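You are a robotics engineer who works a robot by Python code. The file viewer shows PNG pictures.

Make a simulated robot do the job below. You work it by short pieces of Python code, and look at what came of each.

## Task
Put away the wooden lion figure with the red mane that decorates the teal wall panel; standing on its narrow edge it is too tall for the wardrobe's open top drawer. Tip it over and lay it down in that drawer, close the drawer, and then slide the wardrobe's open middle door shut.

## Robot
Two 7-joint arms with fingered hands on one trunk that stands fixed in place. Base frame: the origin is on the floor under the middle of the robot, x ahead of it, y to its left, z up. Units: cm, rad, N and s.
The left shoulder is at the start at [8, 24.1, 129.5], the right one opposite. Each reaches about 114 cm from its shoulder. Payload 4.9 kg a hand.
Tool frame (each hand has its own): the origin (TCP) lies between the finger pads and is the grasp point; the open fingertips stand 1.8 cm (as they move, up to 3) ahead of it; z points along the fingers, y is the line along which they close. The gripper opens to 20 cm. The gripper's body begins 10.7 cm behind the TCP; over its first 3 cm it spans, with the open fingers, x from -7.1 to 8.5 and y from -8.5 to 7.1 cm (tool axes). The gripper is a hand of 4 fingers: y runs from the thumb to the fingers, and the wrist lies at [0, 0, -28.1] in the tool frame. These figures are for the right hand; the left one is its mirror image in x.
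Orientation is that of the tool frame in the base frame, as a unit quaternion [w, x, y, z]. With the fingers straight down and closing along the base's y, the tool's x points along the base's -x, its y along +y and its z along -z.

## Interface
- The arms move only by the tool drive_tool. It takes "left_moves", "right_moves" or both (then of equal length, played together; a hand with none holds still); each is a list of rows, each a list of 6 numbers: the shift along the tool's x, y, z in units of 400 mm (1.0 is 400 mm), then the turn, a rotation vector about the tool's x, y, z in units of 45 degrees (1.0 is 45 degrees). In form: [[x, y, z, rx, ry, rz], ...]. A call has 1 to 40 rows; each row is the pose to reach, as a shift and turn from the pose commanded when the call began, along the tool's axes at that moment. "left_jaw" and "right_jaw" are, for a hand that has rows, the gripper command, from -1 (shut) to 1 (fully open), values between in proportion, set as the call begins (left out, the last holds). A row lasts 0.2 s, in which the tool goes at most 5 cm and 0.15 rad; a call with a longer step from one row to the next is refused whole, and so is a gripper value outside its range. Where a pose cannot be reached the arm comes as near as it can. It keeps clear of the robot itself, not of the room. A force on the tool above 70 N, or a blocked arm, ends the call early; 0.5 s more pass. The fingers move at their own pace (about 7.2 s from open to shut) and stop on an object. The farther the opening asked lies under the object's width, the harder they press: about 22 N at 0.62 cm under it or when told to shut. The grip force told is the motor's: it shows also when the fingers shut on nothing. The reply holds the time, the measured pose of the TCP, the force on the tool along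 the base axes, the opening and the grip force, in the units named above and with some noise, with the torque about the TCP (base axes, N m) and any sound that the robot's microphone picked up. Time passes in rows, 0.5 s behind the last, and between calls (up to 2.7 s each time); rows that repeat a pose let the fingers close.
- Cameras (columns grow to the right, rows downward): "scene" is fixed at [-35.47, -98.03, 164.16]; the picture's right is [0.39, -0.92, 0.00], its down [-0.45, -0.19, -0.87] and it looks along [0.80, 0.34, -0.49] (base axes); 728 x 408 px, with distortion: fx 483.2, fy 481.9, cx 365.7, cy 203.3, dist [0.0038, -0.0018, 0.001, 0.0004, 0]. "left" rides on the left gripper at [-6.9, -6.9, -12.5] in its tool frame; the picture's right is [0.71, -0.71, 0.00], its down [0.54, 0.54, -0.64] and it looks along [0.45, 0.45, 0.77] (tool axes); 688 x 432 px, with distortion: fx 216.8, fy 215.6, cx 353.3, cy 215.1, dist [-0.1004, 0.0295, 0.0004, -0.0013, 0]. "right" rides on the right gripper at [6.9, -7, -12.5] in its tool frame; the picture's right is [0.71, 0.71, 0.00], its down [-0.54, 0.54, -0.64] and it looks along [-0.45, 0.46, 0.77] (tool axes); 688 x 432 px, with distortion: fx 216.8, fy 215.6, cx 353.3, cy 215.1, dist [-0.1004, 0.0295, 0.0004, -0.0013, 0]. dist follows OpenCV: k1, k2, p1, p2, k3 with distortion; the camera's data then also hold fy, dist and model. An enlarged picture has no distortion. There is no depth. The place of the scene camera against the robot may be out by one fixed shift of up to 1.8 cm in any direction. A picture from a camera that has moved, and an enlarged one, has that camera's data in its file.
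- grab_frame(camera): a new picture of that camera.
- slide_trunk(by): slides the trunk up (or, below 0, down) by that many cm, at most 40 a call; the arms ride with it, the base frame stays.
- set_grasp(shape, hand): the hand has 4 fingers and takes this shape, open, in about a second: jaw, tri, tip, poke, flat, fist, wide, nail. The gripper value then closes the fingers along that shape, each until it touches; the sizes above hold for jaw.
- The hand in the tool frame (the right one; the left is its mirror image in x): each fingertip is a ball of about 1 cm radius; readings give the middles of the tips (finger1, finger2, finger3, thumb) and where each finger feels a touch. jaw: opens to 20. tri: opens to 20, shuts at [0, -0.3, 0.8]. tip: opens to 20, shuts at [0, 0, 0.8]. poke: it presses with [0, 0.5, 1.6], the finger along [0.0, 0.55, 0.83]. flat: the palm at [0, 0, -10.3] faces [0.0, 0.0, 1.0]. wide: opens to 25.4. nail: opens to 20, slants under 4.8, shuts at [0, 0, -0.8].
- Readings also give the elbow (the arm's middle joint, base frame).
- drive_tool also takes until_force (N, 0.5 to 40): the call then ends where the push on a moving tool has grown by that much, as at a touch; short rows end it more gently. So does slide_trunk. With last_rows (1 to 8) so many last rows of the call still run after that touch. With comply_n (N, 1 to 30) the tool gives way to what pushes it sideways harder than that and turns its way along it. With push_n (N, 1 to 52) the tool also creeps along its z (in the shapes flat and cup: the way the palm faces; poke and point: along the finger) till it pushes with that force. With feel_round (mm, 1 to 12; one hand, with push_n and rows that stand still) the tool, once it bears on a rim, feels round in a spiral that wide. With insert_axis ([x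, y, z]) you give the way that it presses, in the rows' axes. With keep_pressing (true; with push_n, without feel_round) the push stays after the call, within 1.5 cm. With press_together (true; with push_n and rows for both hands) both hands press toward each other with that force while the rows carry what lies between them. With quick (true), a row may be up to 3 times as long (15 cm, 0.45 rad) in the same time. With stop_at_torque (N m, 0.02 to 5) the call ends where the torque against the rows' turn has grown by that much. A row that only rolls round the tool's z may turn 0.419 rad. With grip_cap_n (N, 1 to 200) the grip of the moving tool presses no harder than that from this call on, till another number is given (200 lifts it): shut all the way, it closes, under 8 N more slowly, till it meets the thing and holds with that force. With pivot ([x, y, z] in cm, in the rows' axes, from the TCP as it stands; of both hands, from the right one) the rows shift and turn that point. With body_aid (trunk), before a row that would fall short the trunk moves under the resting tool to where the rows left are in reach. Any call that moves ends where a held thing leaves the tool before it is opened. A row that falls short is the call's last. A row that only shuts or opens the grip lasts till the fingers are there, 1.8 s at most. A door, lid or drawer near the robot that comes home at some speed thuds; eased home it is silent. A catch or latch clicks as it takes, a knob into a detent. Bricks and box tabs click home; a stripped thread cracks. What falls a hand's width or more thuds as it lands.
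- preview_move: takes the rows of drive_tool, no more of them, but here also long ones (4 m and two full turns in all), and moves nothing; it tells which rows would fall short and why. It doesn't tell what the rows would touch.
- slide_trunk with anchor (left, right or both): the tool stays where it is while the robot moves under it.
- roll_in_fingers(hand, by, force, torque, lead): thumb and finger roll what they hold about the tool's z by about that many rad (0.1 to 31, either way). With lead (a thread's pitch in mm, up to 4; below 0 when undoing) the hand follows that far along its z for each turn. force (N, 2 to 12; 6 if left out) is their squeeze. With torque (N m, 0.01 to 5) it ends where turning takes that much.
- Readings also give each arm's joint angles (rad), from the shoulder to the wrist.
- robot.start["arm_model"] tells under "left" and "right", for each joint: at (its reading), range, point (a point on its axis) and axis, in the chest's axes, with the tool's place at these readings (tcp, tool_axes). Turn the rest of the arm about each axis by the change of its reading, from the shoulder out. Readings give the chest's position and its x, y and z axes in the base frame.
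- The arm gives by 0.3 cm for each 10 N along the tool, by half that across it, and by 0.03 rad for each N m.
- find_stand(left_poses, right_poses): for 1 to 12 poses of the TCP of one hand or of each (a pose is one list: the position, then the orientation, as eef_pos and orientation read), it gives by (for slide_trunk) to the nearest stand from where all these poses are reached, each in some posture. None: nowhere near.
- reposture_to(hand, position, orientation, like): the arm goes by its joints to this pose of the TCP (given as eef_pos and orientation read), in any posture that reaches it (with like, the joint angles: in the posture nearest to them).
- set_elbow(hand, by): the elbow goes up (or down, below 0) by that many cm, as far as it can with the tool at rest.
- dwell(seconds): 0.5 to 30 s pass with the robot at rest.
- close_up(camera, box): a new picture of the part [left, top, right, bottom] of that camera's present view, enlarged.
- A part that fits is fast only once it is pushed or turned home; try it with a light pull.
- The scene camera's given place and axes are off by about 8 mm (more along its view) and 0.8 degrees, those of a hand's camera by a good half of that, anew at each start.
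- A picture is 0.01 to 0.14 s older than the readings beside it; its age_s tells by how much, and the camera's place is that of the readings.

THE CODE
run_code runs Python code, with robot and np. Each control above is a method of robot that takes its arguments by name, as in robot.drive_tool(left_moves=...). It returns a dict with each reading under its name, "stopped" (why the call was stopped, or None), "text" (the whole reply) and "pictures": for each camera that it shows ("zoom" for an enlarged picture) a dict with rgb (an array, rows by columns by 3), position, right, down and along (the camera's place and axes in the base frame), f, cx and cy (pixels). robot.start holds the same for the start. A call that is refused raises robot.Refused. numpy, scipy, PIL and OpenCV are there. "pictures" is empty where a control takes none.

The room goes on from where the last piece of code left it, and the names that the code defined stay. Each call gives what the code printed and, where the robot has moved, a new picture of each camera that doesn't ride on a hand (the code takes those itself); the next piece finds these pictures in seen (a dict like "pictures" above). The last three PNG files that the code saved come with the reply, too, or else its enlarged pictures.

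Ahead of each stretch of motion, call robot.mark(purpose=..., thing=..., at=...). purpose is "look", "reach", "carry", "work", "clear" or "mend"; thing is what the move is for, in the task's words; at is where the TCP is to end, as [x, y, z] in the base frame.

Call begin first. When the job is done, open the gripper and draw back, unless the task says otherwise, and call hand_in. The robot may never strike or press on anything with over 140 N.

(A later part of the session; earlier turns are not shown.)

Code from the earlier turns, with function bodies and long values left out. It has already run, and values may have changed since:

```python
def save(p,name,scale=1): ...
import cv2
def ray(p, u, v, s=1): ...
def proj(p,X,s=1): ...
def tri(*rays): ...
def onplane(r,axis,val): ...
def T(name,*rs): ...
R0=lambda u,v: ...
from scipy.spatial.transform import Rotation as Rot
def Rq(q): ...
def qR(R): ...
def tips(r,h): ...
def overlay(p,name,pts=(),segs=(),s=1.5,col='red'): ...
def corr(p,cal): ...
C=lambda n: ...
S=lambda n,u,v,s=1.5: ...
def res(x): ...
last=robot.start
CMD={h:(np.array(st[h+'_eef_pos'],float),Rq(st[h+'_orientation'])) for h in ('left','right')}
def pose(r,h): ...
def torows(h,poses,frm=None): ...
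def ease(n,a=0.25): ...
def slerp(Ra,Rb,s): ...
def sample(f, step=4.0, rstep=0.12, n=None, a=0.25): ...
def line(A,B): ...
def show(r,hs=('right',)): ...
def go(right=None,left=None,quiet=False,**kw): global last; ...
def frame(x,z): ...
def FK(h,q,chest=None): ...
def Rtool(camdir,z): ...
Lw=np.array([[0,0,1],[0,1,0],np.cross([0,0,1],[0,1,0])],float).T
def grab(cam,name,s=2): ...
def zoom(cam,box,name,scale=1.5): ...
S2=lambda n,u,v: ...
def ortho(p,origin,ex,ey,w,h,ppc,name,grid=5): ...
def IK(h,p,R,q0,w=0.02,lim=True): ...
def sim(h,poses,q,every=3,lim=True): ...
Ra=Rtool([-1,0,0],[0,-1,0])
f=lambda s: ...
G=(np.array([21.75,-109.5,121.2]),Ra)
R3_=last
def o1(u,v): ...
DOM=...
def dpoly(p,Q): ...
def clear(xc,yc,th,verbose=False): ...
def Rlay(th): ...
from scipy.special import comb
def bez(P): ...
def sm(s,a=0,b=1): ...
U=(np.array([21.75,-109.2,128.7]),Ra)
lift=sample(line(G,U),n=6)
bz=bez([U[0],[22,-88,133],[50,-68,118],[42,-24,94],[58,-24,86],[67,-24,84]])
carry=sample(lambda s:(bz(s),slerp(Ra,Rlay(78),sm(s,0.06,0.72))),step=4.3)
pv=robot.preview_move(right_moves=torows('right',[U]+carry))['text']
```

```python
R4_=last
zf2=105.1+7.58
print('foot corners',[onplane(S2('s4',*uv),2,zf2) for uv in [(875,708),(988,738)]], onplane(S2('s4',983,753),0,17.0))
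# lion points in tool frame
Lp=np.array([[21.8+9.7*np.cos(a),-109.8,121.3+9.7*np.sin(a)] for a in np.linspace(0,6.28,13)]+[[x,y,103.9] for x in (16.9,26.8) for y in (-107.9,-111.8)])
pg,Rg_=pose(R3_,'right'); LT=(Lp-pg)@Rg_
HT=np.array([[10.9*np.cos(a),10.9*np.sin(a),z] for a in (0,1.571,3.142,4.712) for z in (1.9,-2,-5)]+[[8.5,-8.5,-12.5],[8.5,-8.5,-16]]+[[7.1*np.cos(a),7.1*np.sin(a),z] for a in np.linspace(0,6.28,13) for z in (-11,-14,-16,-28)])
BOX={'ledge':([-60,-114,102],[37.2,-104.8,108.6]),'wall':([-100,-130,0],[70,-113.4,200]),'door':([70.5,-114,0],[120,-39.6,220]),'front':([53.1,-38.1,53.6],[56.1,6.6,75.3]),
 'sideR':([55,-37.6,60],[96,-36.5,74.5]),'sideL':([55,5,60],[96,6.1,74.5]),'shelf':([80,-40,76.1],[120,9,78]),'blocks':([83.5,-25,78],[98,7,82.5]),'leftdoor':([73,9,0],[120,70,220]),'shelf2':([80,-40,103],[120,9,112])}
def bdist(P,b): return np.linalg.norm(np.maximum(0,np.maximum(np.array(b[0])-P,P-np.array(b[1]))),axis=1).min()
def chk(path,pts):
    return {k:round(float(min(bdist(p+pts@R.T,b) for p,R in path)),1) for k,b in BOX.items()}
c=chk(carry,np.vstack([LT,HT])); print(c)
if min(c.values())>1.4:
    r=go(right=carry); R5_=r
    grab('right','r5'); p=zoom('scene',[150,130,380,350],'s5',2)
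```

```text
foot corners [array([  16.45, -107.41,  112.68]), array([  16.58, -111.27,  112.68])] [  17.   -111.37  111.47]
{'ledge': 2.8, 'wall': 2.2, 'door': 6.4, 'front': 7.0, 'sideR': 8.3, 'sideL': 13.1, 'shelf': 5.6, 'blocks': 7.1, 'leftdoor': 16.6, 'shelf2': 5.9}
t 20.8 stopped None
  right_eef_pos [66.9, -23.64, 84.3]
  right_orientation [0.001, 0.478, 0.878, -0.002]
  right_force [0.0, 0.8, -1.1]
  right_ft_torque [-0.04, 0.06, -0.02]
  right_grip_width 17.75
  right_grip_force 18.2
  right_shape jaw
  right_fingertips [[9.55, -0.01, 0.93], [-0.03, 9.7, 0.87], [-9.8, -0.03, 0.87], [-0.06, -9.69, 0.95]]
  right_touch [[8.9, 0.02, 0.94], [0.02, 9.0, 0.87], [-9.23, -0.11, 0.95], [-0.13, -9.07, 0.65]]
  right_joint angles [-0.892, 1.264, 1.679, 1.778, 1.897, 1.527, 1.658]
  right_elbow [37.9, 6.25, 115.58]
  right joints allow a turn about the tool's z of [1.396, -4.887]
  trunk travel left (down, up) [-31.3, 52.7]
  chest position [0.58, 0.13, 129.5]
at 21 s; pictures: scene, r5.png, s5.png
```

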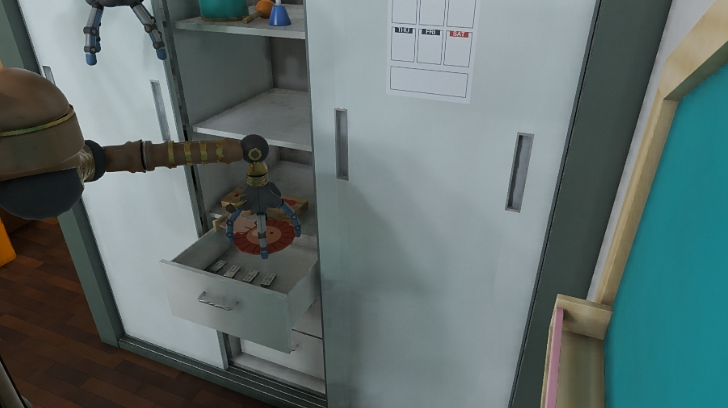

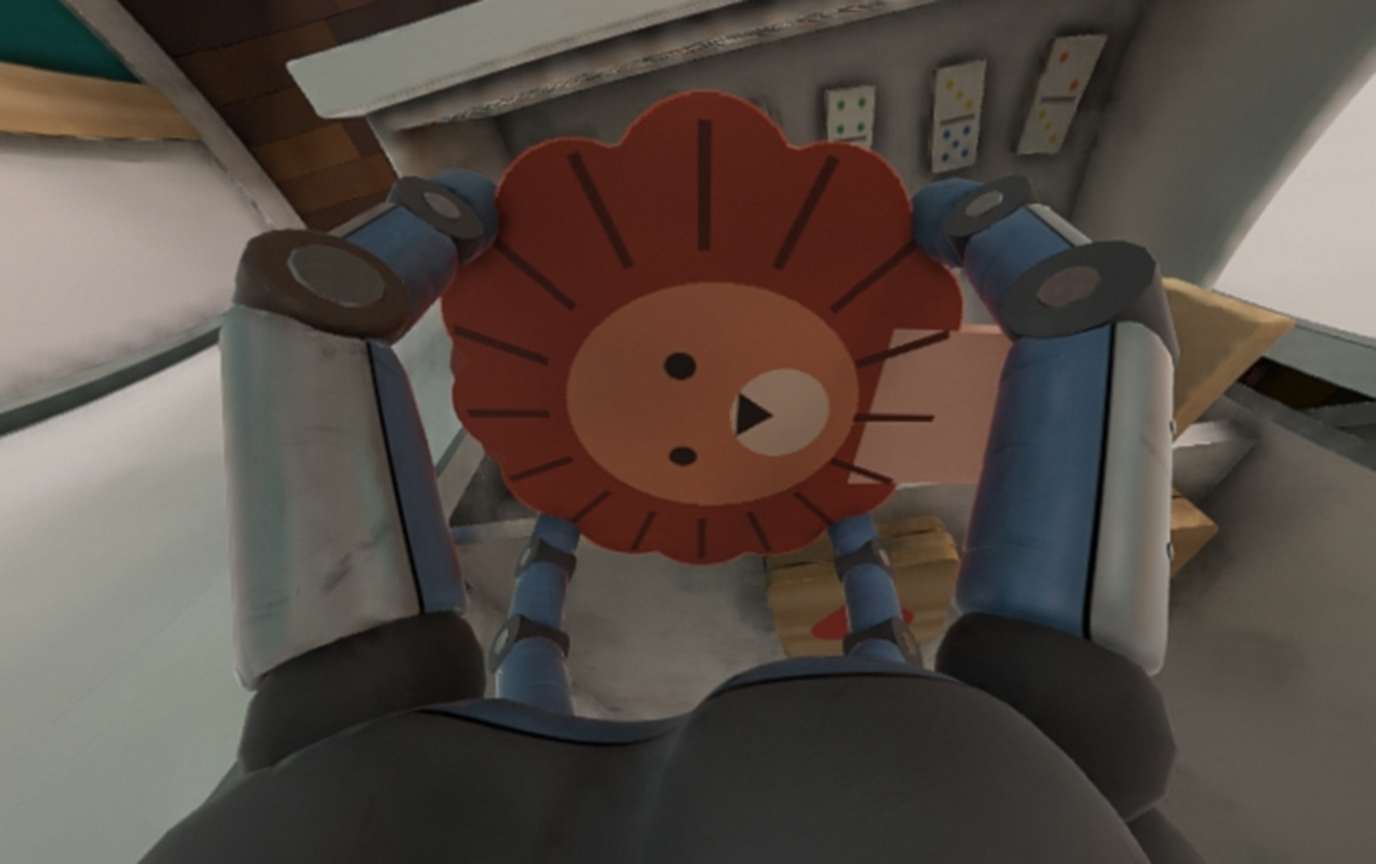

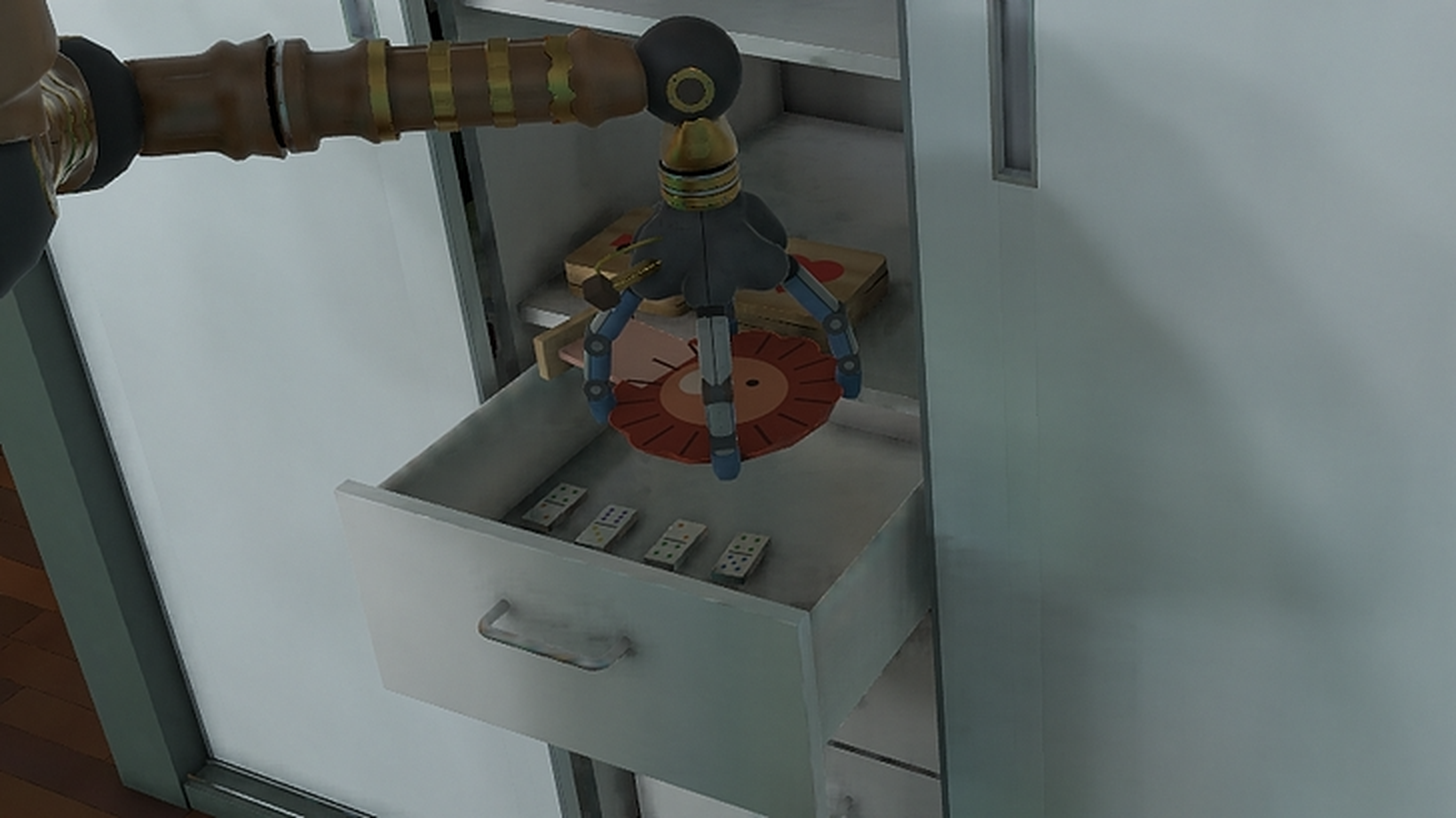

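```python
T('ftr',S('drawer',665,340),S('r_drawer',464,183),S2('r5',286,64))
print(onplane(S2('r5',286,64),2,75.2),onplane(S2('r5',320,118),2,75.2))
T('d2b',S('r_drawer',560,319),S('l_drawer',524,261),S2('r5',957,119))
T('d1b',S('l_drawer',457,346),S2('r5',1058,100))
print(onplane(S2('r5',957,119),2,62.2))
print('side wall outer/inner',onplane(S2('r5',366,118),0,55),onplane(S2('r5',392,130),0,56))
print('floor corner',onplane(S2('r5',497,116),2,61.2))
print('shelf front right',onplane(S2('r5',452,528),0,80),onplane(S2('r5',455,541),0,80),onplane(S2('r5',535,532),0,80))
print('shelf left', onplane(S2('r5',1260,430),0,80))
segs=[([53.1,-38.1,75.2],[53.1,6.6,75.2]),([55,-38.1,75.2],[55,6.6,75.2]),([56,-36.5,73.5],[80,-36.5,73.5]),([56,-36.5,61.2],[80,-36.5,61.2]),([56,-36.5,61.2],[56,5,61.2]),([56,5,61.2],[90,5,61.2]),([80,-40,78],[80,8.6,78]),([70.6,-40.3,0],[70.6,-40.3,100])]
for Q in DOM:
    for i in range(4): segs.append((np.r_[Q[i],62.2],np.r_[Q[(i+1)%4],62.2]))
overlay(C('r5'),'r5.png',segs=segs,s=2)
overlay(C('s5'),'s5.png',tips(R5_,'right'),segs=segs,s=2)
```

```text
ftr [ 53.12 -38.01  75.02] [0.31, 0.11, 0.4]
[ 52.87 -37.56  75.2 ] [ 54.54 -37.64  75.2 ]
d2b [62.06 -5.53 62.22] [0.15, 0.13, 0.27]
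d1b [62.06  1.1  61.83] [0.15, 0.15]
[61.79 -5.62 62.2 ]
side wall outer/inner [ 55.   -35.5   75.55] [ 56.   -31.44  80.73]
floor corner [ 55.55 -36.07  61.2 ]
shelf front right [ 80.   -47.22  75.88] [ 80.   -46.25  77.25] [ 80.   -39.35  77.25]
shelf left [80.    9.39 76.98]
at 21 s; pictures: r5.png, s5.png
```

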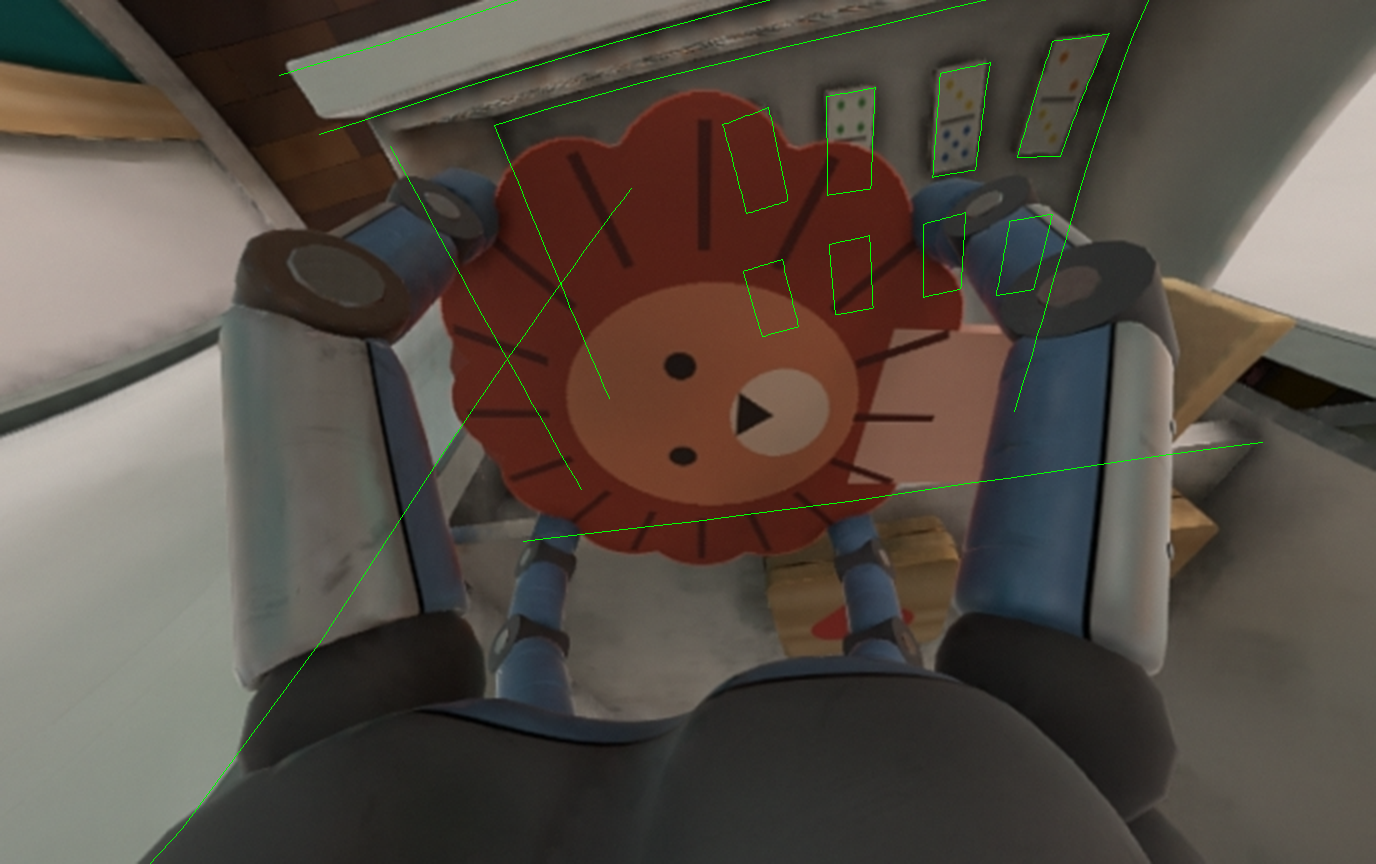

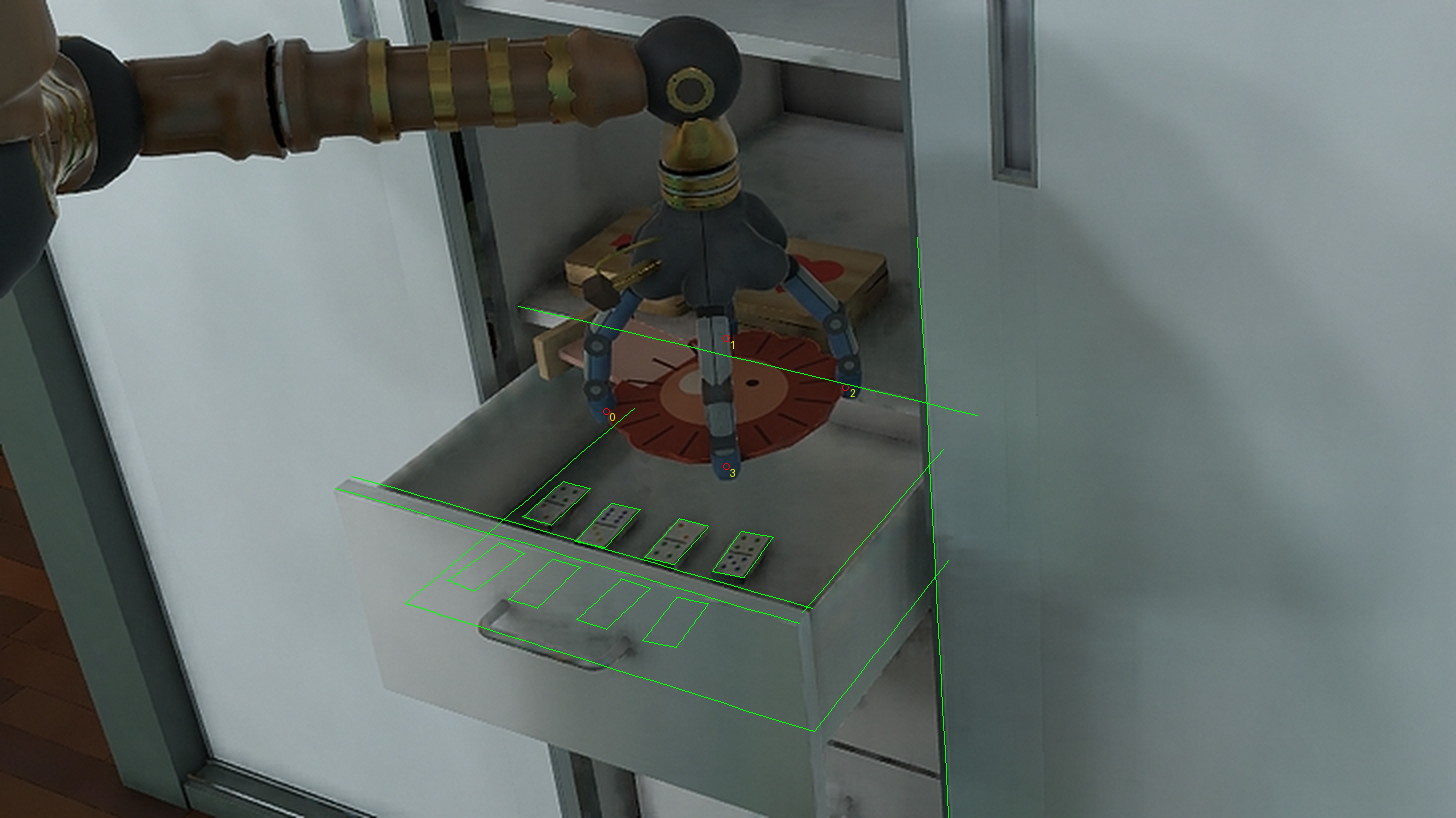

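```python
CMD['right']=(pose(R5_,'right')[0],CMD['right'][1])
A=CMD['right'][0]; B=np.array([68.8,-24.2,65.3])
def f(s):
    k=sm(s,0.25,1.0)
    return np.r_[A[:2]+(B[:2]-A[:2])*sm(s),A[2]+(B[2]-A[2])*s],Rlay(78-23*k)
path=sample(f,step=2.2,rstep=0.07)
c=chk(path,np.vstack([LT,HT])); print(len(path),c)
pv=robot.preview_move(right_moves=torows('right',path))['text']; print(pv)
if pv.startswith('every') and c['shelf']>2 and c['front']>1.2:
    r=go(right=path); R6_=r
    grab('right','r6'); p=zoom('scene',[170,190,340,320],'s6',2)
    overlay(C('r6'),'r6.png',[t*[1,1,0]+[0,0,62.2] for t in tips(r,'right')],segs=segs,s=2)
```

```text
12 {'ledge': 79.0, 'wall': 78.5, 'door': 4.7, 'front': 1.9, 'sideR': 1.6, 'sideL': 10.8, 'shelf': 1.3, 'blocks': 5.1, 'leftdoor': 15.3, 'shelf2': 5.0}
every row is in reach
right fingertips at the last pose, as now bent (base frame): [[67.3, -15.0, 64.3], [78.5, -22.7, 64.3], [70.7, -34.0, 64.3], [59.4, -26.1, 64.3]]
at 21 s; pictures: scene
```

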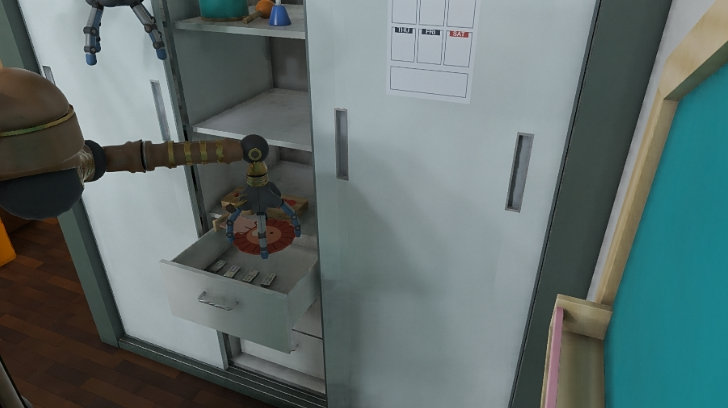

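```python
def f(s):
    k=sm(s,0.33,1.0)
    return np.r_[A[:2]+(B[:2]-A[:2])*(0.25*sm(s,0,0.4)+0.75*sm(s,0.5,1)),A[2]+(B[2]-A[2])*s],Rlay(78-23*k)
path=sample(f,step=2.2,rstep=0.07)
c=chk(path,np.vstack([LT,HT])); print(len(path),c)
if c['shelf']>1.8 and c['front']>1.2:
    r=go(right=path); R6_=r
    grab('right','r6'); p=zoom('scene',[170,190,340,320],'s6',2)
    overlay(C('r6'),'r6.png',[t*[1,1,0]+[0,0,62.2] for t in tips(r,'right')],segs=segs,s=2)
```

```text
12 {'ledge': 79.0, 'wall': 78.5, 'door': 4.7, 'front': 1.5, 'sideR': 1.6, 'sideL': 10.7, 'shelf': 1.8, 'blocks': 5.7, 'leftdoor': 15.3, 'shelf2': 5.5}
at 21 s; pictures: none, as the robot has not moved
```

```python
r=go(right=path); R6_=r
grab('right','r6'); p=zoom('scene',[170,190,340,320],'s6',2)
overlay(C('r6'),'r6.png',[t*[1,1,0]+[0,0,62.2] for t in tips(r,'right')],segs=segs,s=2)
```

```text
t 24.5 stopped None
  right_eef_pos [68.92, -24.31, 65.22]
  right_orientation [0.003, 0.643, 0.766, 0.0]
  right_force [-0.1, 0.5, -1.4]
  right_ft_torque [-0.02, 0.03, 0.0]
  right_grip_width 17.74
  right_grip_force 18.1
  right_shape jaw
  right_fingertips [[9.55, -0.01, 0.93], [-0.03, 9.7, 0.87], [-9.8, -0.03, 0.87], [-0.06, -9.69, 0.95]]
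  right_touch [[8.93, 0.08, 0.84], [0.02, 8.99, 0.84], [-9.19, -0.11, 0.92], [-0.07, -9.01, 0.76]]
  right_joint angles [-0.775, 1.114, 1.874, 1.436, 2.016, 1.232, 2.159]
  right_elbow [39.01, 0.95, 108.56]
  right joints allow a turn about the tool's z of [0.873, -5.76]
  trunk travel left (down, up) [-31.3, 52.7]
  chest position [0.6, 0.1, 129.53]
at 24 s; pictures: scene, s6.png, r6.png
```

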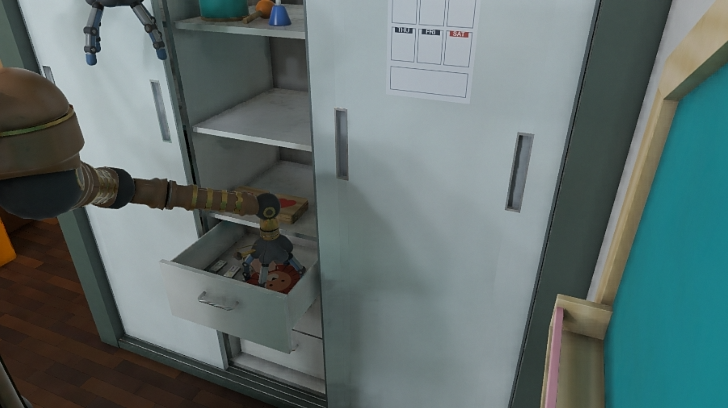

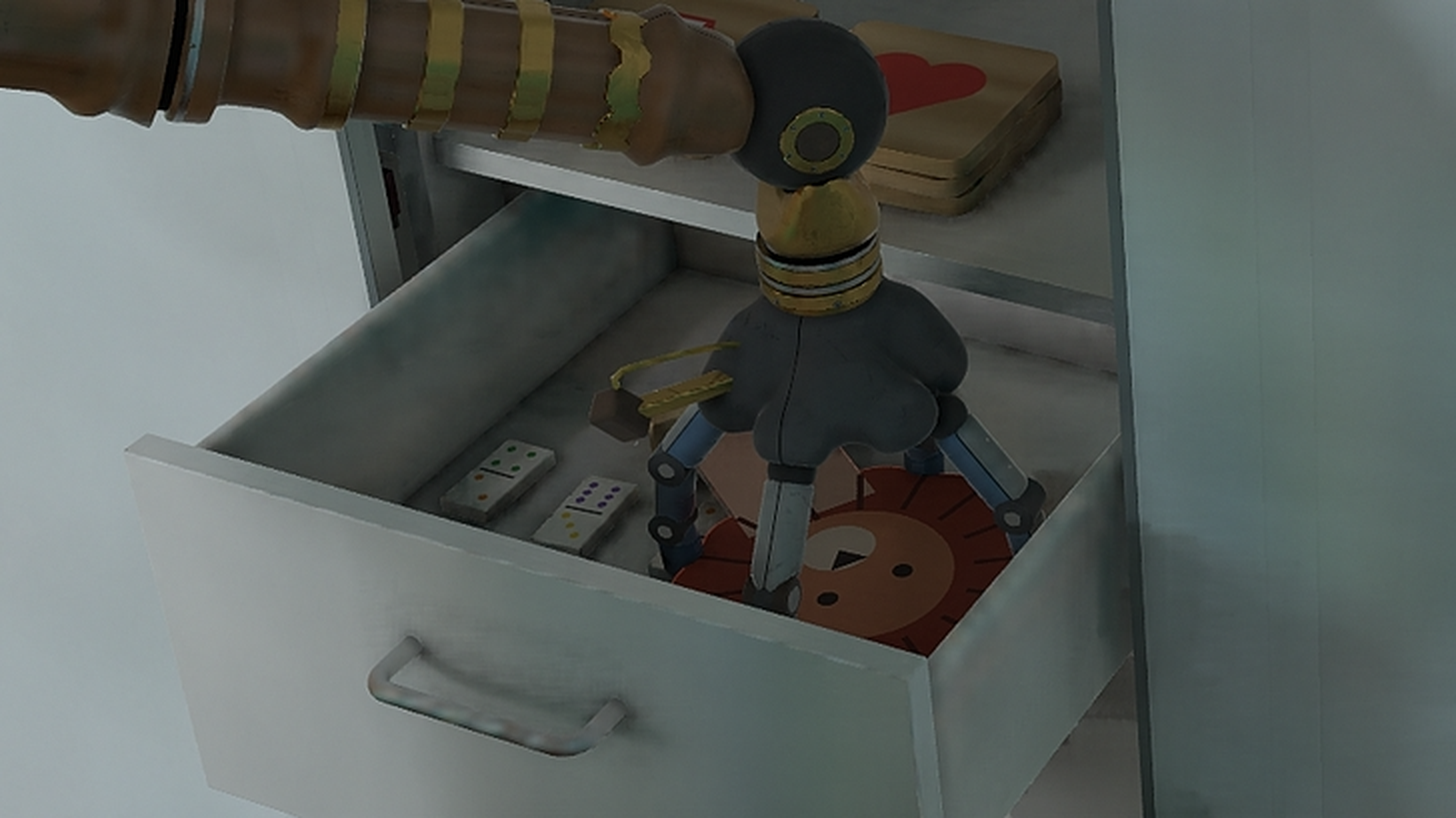

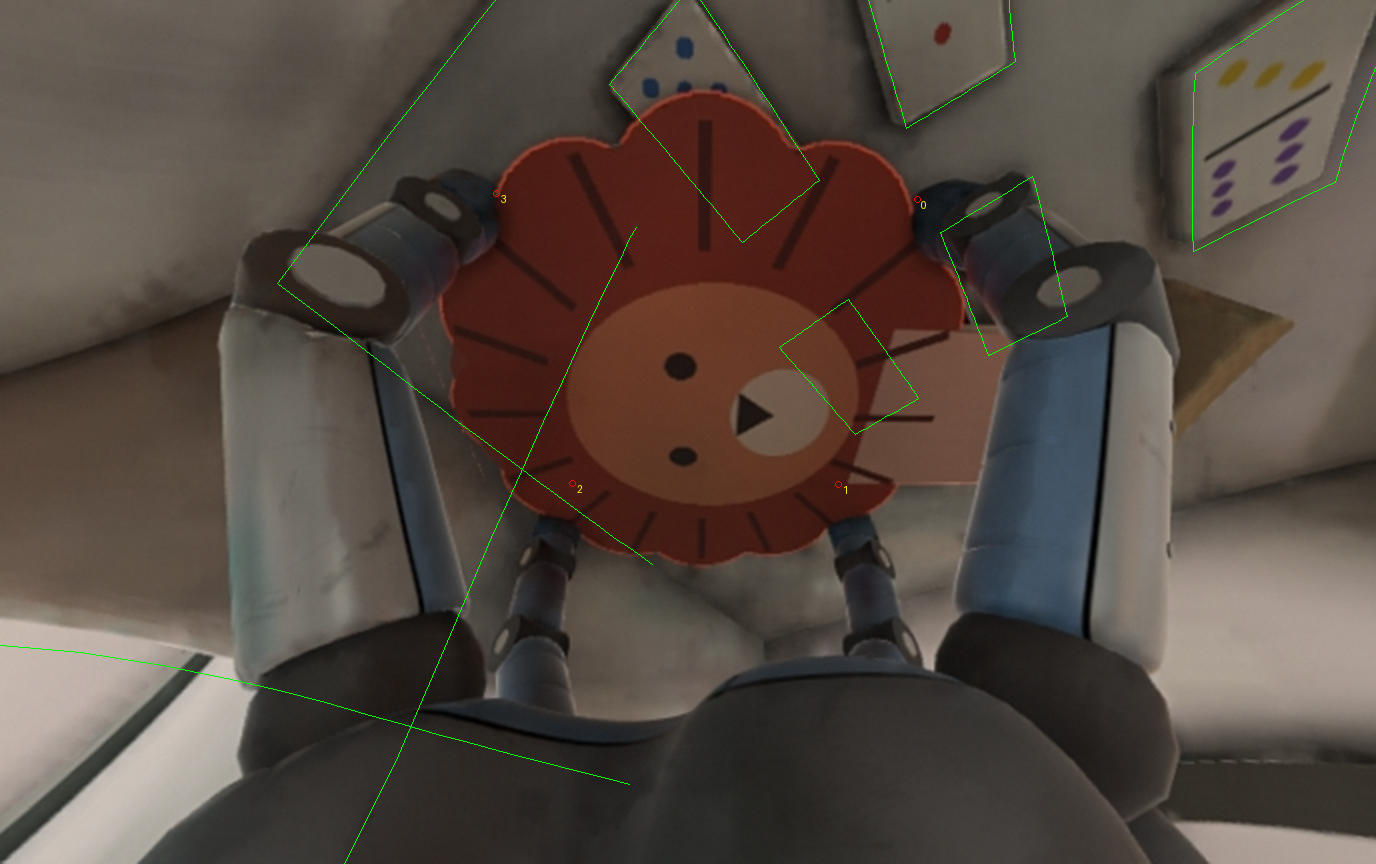

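```python
A,Rl=CMD['right']
path=[(A+np.array([-0.15*min(1,i/4),0,-dz]),Rl) for i,dz in enumerate([0.4,0.8,1.2,1.5,1.7,1.9,2.05,2.2,2.35,2.5,2.65,2.8],1)]
r=go(right=path,until_force=2.0); R7_=r
grab('right','r7')
```

```text
t 26.2 stopped stopped in row 6 (right hand): the force on the tool changed by as much as was asked; the commanded pose now lies on the row's line, as far along as the tool got
  right_eef_pos [68.8, -24.29, 63.57]
  right_orientation [0.0, 0.643, 0.766, 0.003]
  right_force [0.1, -0.8, 0.2]
  right_ft_torque [0.11, -0.01, 0.0]
  right_grip_width 17.74
  right_grip_force 18.1
  right_shape jaw
  right_fingertips [[9.55, -0.01, 0.93], [-0.03, 9.7, 0.87], [-9.94, 0.06, 0.89], [-0.06, -9.69, 0.95]]
  right_touch [[8.86, 0.12, 0.88], [0.09, 9.03, 0.89], [-9.23, -0.13, 0.93], [-0.05, -9.1, 0.65]]
  right_joint angles [-0.766, 1.1, 1.888, 1.412, 2.028, 1.211, 2.159]
  right_elbow [38.82, 0.23, 108.09]
  right joints allow a turn about the tool's z of [0.873, -5.76]
  trunk travel left (down, up) [-31.3, 52.7]
  chest position [0.59, 0.1, 129.53]
  stopped in row 6 (right hand) the force on the tool changed by as much as was asked; the commanded pose now lies on the row's line, as far along as the tool got
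at 26 s; pictures: scene, r7.png
```

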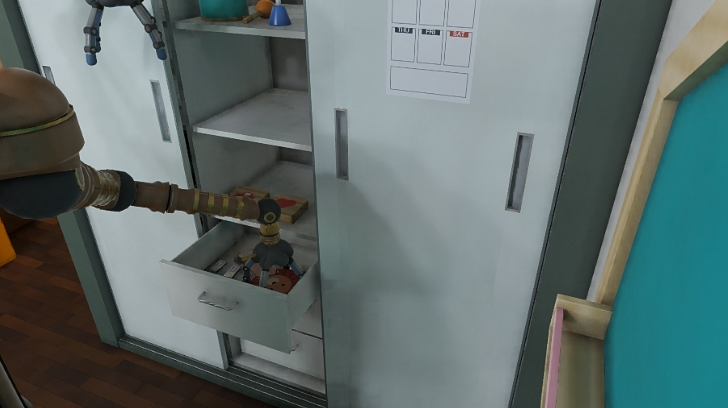

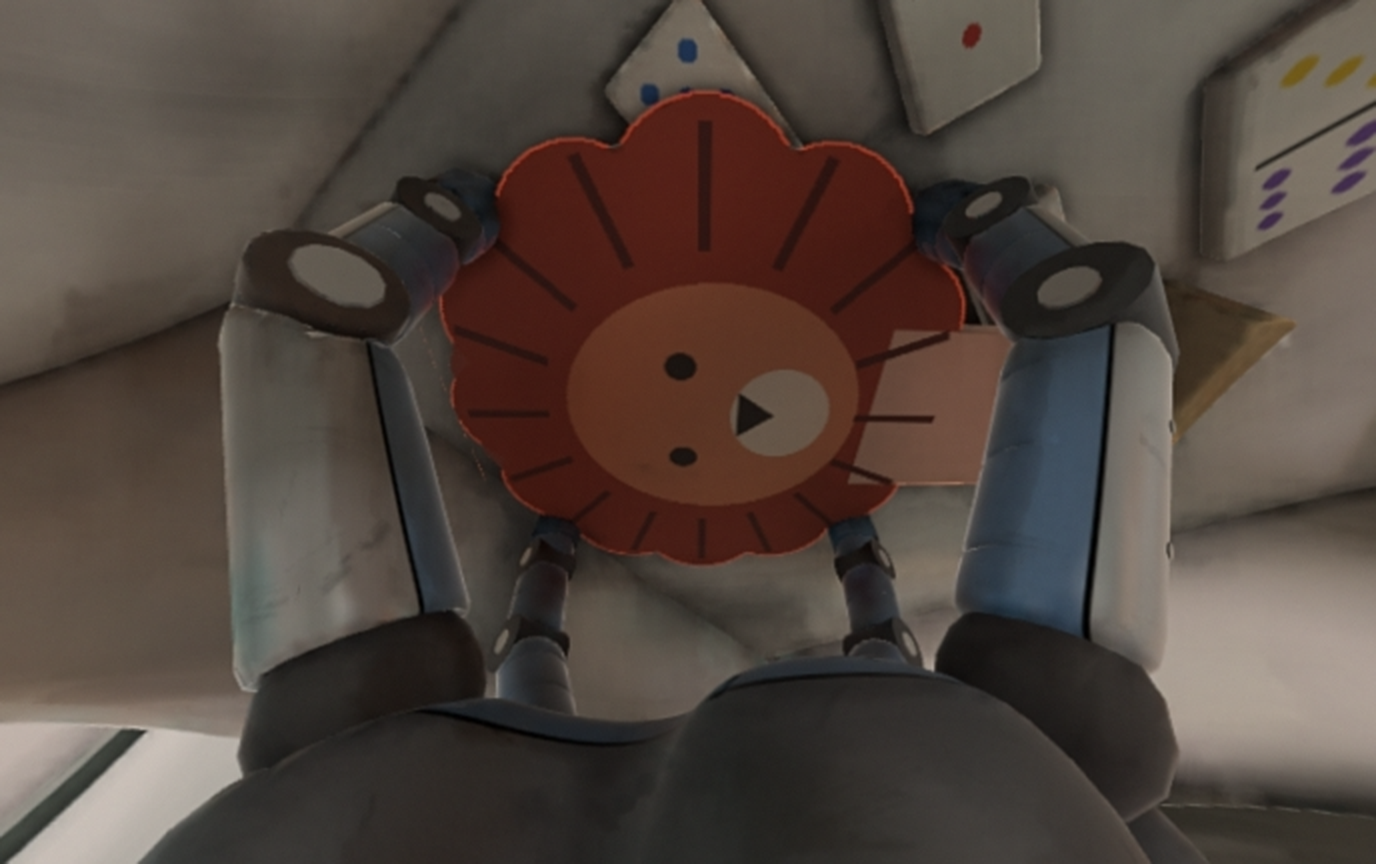

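```python
CMD['right']=(pose(R7_,'right')[0],Rl)
A=CMD['right'][0]
robot.mark(purpose='clear',thing='wooden lion figure',at=(A+[0,0,4]).tolist())
path=[(A,Rl)]*2+[(A+[0,0,dz],Rl) for dz in (0.5,1.6,3,4)]
r=go(right=path,right_jaw=0.88); R8_=r
grab('right','r8'); p=zoom('scene',[170,190,340,320],'s8',2)
overlay(C('r8'),'r8.png',segs=segs,s=2)
print('handle',onplane(S2('s6',412,648),0,53.1),onplane(S2('s6',617,712),0,53.1))
p=zoom('scene',[200,310,340,408],'s8low',2)
```

```text
t 28.6 stopped None
  right_eef_pos [68.67, -24.35, 67.63]
  right_orientation [0.003, 0.643, 0.766, 0.002]
  right_force [0.2, 0.3, -0.4]
  right_ft_torque [-0.03, -0.01, 0.05]
  right_grip_width 18.85
  right_grip_force 0.1
  right_shape jaw
  right_fingertips [[10.28, -0.01, 0.88], [-0.03, 10.49, 0.78], [-10.36, 0.0, 0.79], [-0.06, -10.37, 0.92]]
  right_joint angles [-0.791, 1.15, 1.873, 1.494, 1.997, 1.255, 2.131]
  right_elbow [38.97, 1.93, 109.93]
  right joints allow a turn about the tool's z of [0.873, -5.76]
  trunk travel left (down, up) [-31.3, 52.7]
  chest position [0.57, 0.13, 129.53]
handle [53.1  -9.32 67.69] [ 53.1  -21.31  67.63]
at 29 s; pictures: scene, s8.png, r8.png, s8low.png
```

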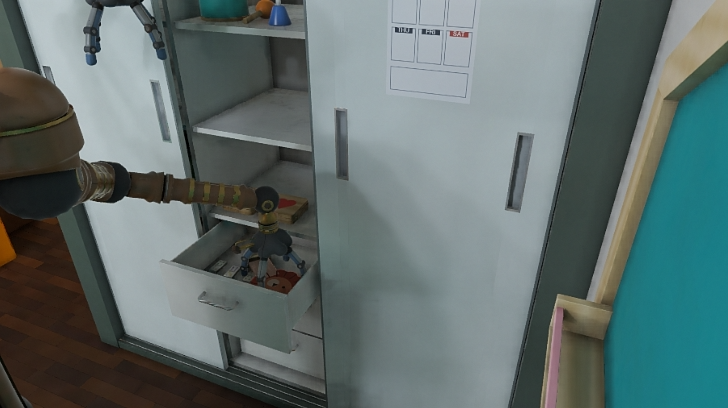

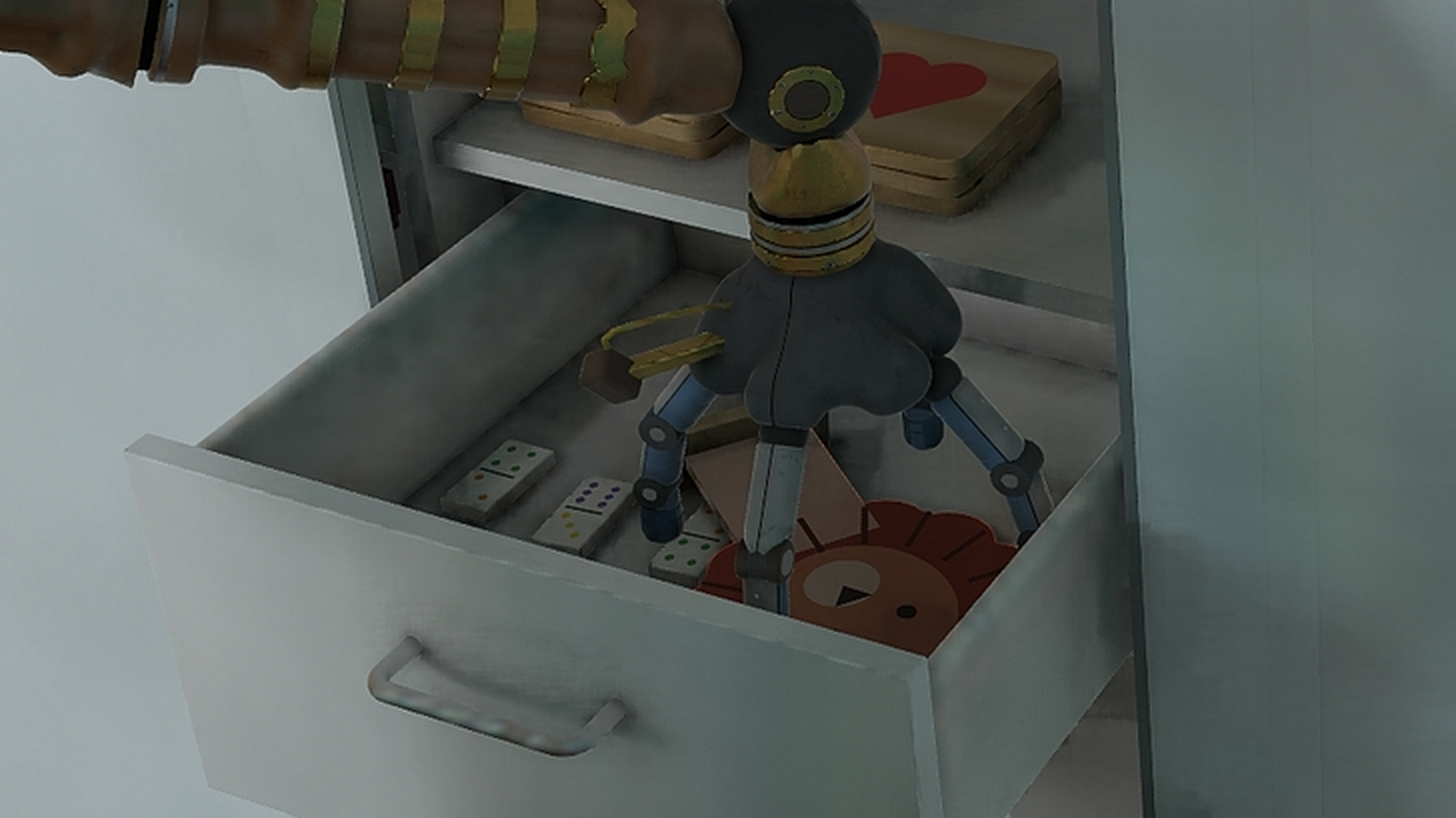

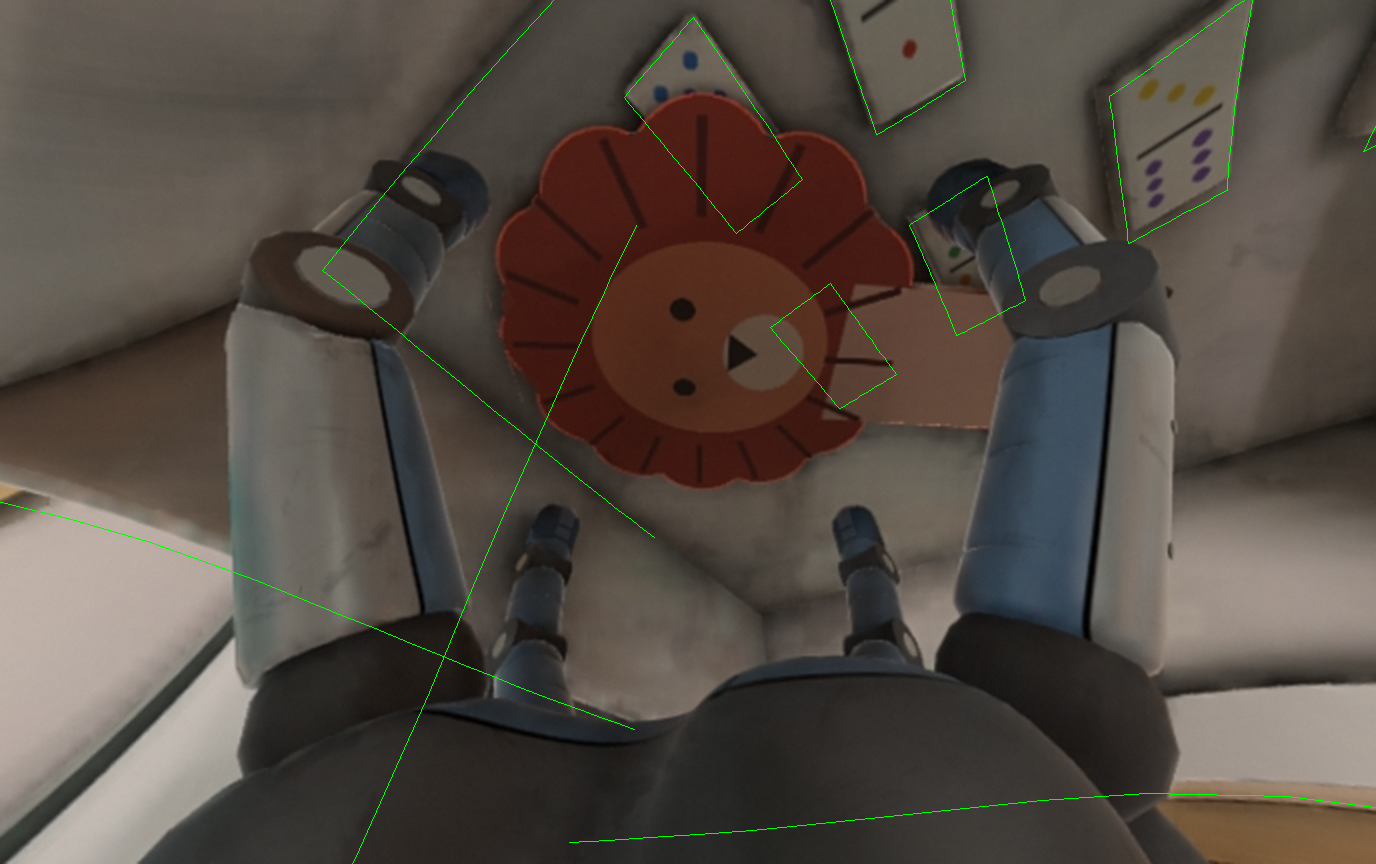

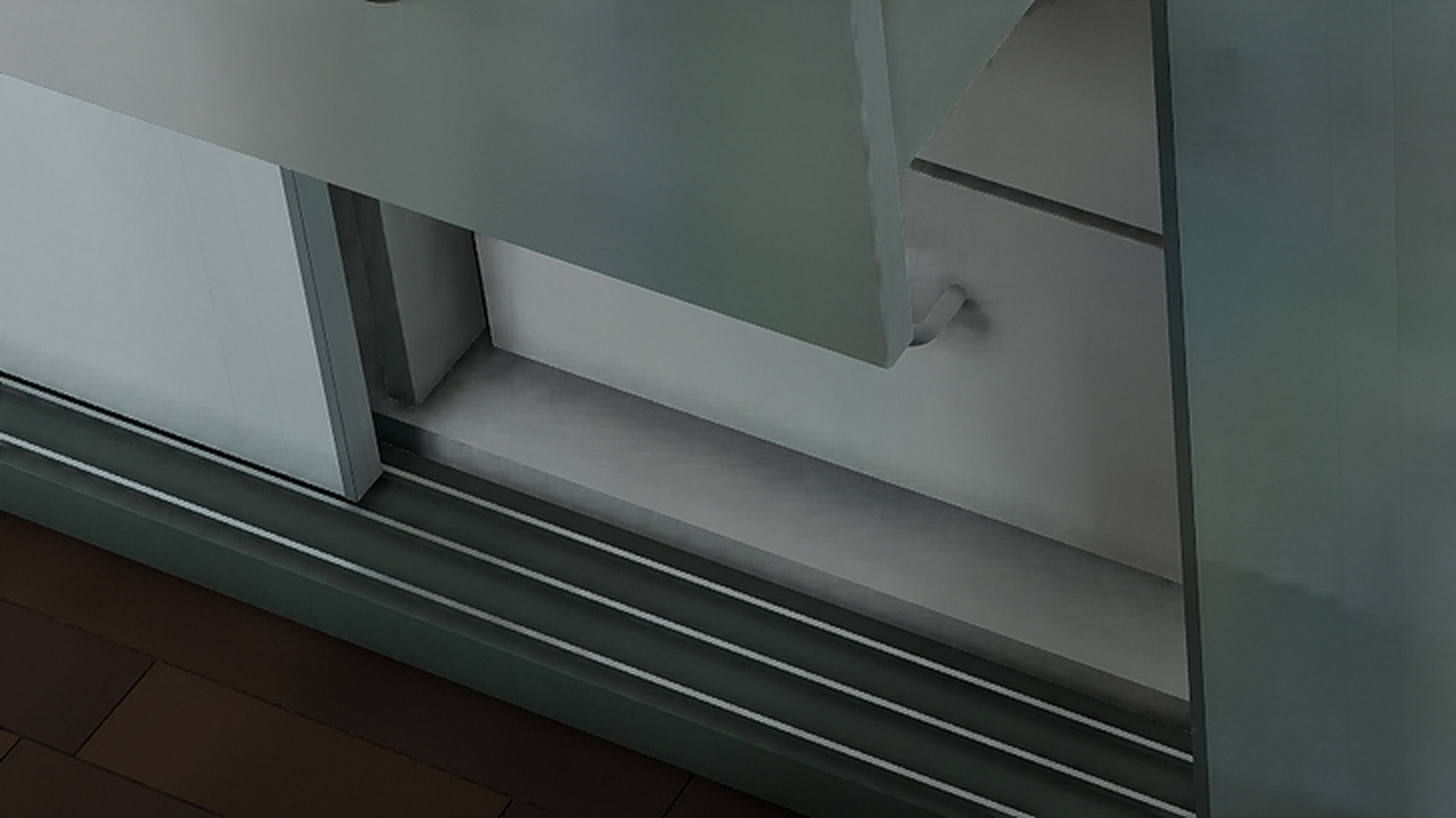

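```python
print('lower drawer corner',onplane(S2('s8low',495,346),1,6.7),'handle',onplane(S2('s8low',962,295),1,-21.3))
print('top drawer bottom corner',onplane(S2('s8low',888,368),0,53.1))
for x in (80,84,86,88):
    print(x,onplane(S2('s8low',1040,203),0,x),onplane(S('r_drawer',358,198),0,x))
print('partition',onplane(S2('s8low',417,404),1,8.8),onplane(S2('s8low',487,328),1,8.8))
for z in (3,4,5):
    print(z,'left door corner',onplane(S2('s8low',355,502),2,z),onplane(S2('s8low',381,474),2,z),'rails',[onplane(S2('s8low',*uv),2,z)[0].round(1) for uv in [(0,436),(1190,812),(1190,760)]])
print(onplane(S2('s8low',0,510),2,0))
T('left door edge',S('drawer',440,182),S('r_drawer',567,447))
print('left door edge top',onplane(S('l_drawer',0,365),0,74),onplane(S('l_drawer',0,348),0,74))
# recess depth
a=onplane(S('r_recR',256,408),0,70.5); print('recess inner',a,onplane(S('r_recR',414,479),0,70.5),'depth',onplane(S('r_recR',500,325),1,a[1]))
a=onplane(S('r_recL',559,146),0,70.5); print('recess L inner',a,onplane(S('r_recL',519,122),0,70.5),'depth',onplane(S('r_recL',546,156),1,a[1]))
```

```text
lower drawer corner [83.09  6.7   7.77] handle [ 83.74 -21.3   21.7 ]
top drawer bottom corner [ 53.1  -37.89  53.3 ]
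80 [ 80.   -28.27  33.56] [ 80.   -30.13  37.21]
84 [ 84.   -25.81  29.04] [ 84.   -26.73  28.46]
86 [ 86.   -24.58  26.78] [ 86.   -25.02  24.08]
88 [ 88.   -23.36  24.53] [ 88.   -23.32  19.7 ]
partition [79.12  8.8   6.67] [85.07  8.8   6.32]
3 left door corner [75.2 10.3  3. ] [77.21 10.2   3.  ] rails [np.float64(71.7), np.float64(75.0), np.float64(77.6)]
4 left door corner [74.52  9.62  4.  ] [76.51  9.52  4.  ] rails [np.float64(71.1), np.float64(74.3), np.float64(76.9)]
5 left door corner [73.83  8.94  5.  ] [75.81  8.84  5.  ] rails [np.float64(70.4), np.float64(73.6), np.float64(76.2)]
[69.81 28.87  0.  ]
left door edge [72.66  7.56 71.86] [0.15, 0.15]
left door edge top [ 74.    10.05 112.04] [ 74.     9.39 112.96]
recess inner [ 70.5  -94.72 125.47] [ 70.5  -92.07 125.49] depth [ 71.56 -94.72 120.05]
recess L inner [ 70.5  -47.38 106.92] [ 70.5  -50.06 106.96] depth [ 71.6  -47.38 106.95]
at 29 s; pictures: none, as the robot has not moved
```

```python
a=np.radians(25)
Rp=Rot.from_rotvec([0,-(np.pi/2-a),0]).as_matrix()@Rlay(90); print(Rp[:,2])
A=CMD['right'][0]; B=np.array([46.3,-15.5,67.4])
from scipy.interpolate import CubicSpline
W=np.array([A,[67.5,-22.6,74],[65,-20.5,80.5],[57,-18,83.5],[48.5,-16.3,81],[45.8,-15.6,74],B])
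cs=CubicSpline(np.linspace(0,1,len(W)),W,bc_type='natural')
def f(s): return cs(s),Rot.from_rotvec([0,-(np.pi/2-a)*sm(s,0.25,1.0),0]).as_matrix()@Rlay(55+35*np.sin(min(1,s/0.3)*np.pi/2))
path=sample(f,step=3.2,rstep=0.11,a=0.2)
def handpts(rad):
    prof=[(rad,1.5),(rad+0.15*(10.5-rad),-1.5),(rad+0.45*(10.5-rad)-0.5,-4.5),(5.5,-10.5)]
    return np.array([[r_*np.cos(t),r_*np.sin(t),z] for t in (0,1.571,3.142,4.712) for r_,z in prof]+[[7.5,-7.5,-13],[7.5,-7.5,-16]])
cl={}
for i,(p,R) in enumerate(path):
    for k,v in chk([(p,R)],handpts(max(6,10.45-1.3*0.2*i))).items(): cl[k]=min(cl.get(k,99),round(v-1.3,1))
print(len(path),cl)
print(robot.preview_move(right_moves=torows('right',path+[(B+[dx,0,0],Rp) for dx in (8,16,24,34)]))['text'])
qq=sim('right',path,np.array(last['right_joint angles']),4)
qq=sim('right',[(B+[dx,0,0],Rp) for dx in range(2,35,2)],qq,4)
```

```text
[ 0.91  0.   -0.42]
21 {'ledge': 81.3, 'wall': 77.6, 'door': 3.8, 'front': 1.1, 'sideR': 0.7, 'sideL': 15.9, 'shelf': 1.9, 'blocks': 5.9, 'leftdoor': 21.6, 'shelf2': 15.2}
right hand would fall short: row 15, 16, 17, 18, 19, 20, 21, 22, 23, 24, 25 (row 15: joint 5 at its end (1 is at the shoulder); short by 2.5 cm and 0.122 rad; another posture of the arm reaches the last pose; with body_aid the robot looks for a place from which the rows are in reach)
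right fingertips at the last pose, as now bent (base frame): [[78.0, -8.3, 60.6], [84.1, -8.2, 73.9], [84.1, -22.9, 73.9], [78.0, -22.9, 60.5]]
0 [ 68.75 -24.23  67.81] [-0.78  1.15  1.86  1.47  1.98  1.26  2.13] 0.0 [ 39.48   1.53 110.04]
4 [ 67.78 -23.    72.49] [-0.85  1.16  1.81  1.58  1.99  1.36  1.76] 0.0 [ 37.94   3.9  110.86]
8 [ 63.04 -19.72  81.95] [-1.05  1.23  1.77  1.92  2.04  1.46  1.44] 0.0 [ 32.16  10.5  113.65]
12 [ 51.45 -16.85  82.71] [-1.53  1.18  2.11  2.43  2.67  1.29  1.27] 0.0 [ 13.33  16.49 110.55]
16 [ 45.9  -15.66  75.15] [-1.87  1.14  2.34  2.32  2.86  0.78  1.5 ] 0.962 [ -0.68  14.6  108.03]
20 [ 46.3 -15.5  67.4] [-1.87  1.06  2.42  2.    2.86  0.32  1.66] 1.414 [ -0.34  12.7  104.83]
0 [ 48.3 -15.5  67.4] [-1.87  1.02  2.39  1.97  2.86  0.33  1.68] 1.333 [  0.03  11.78 103.4 ]
4 [ 56.3 -15.5  67.4] [-1.87  0.84  2.28  1.87  2.86  0.34  1.81] 1.003 [ 1.79  7.04 97.57]
8 [ 64.3 -15.5  67.4] [-1.87  0.62  2.15  1.74  2.86  0.34  2.  ] 0.657 [ 4.25  0.11 91.78]
12 [ 72.3 -15.5  67.4] [-1.87  0.33  1.96  1.61  2.86  0.37  2.29] 0.276 [  7.8  -10.26  86.78]
16 [ 80.3 -15.5  67.4] [-1.19  0.11  1.12  1.47  2.86  0.4   2.55] 0.002 [ 13.97 -18.99  85.34]
at 29 s; pictures: scene
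```

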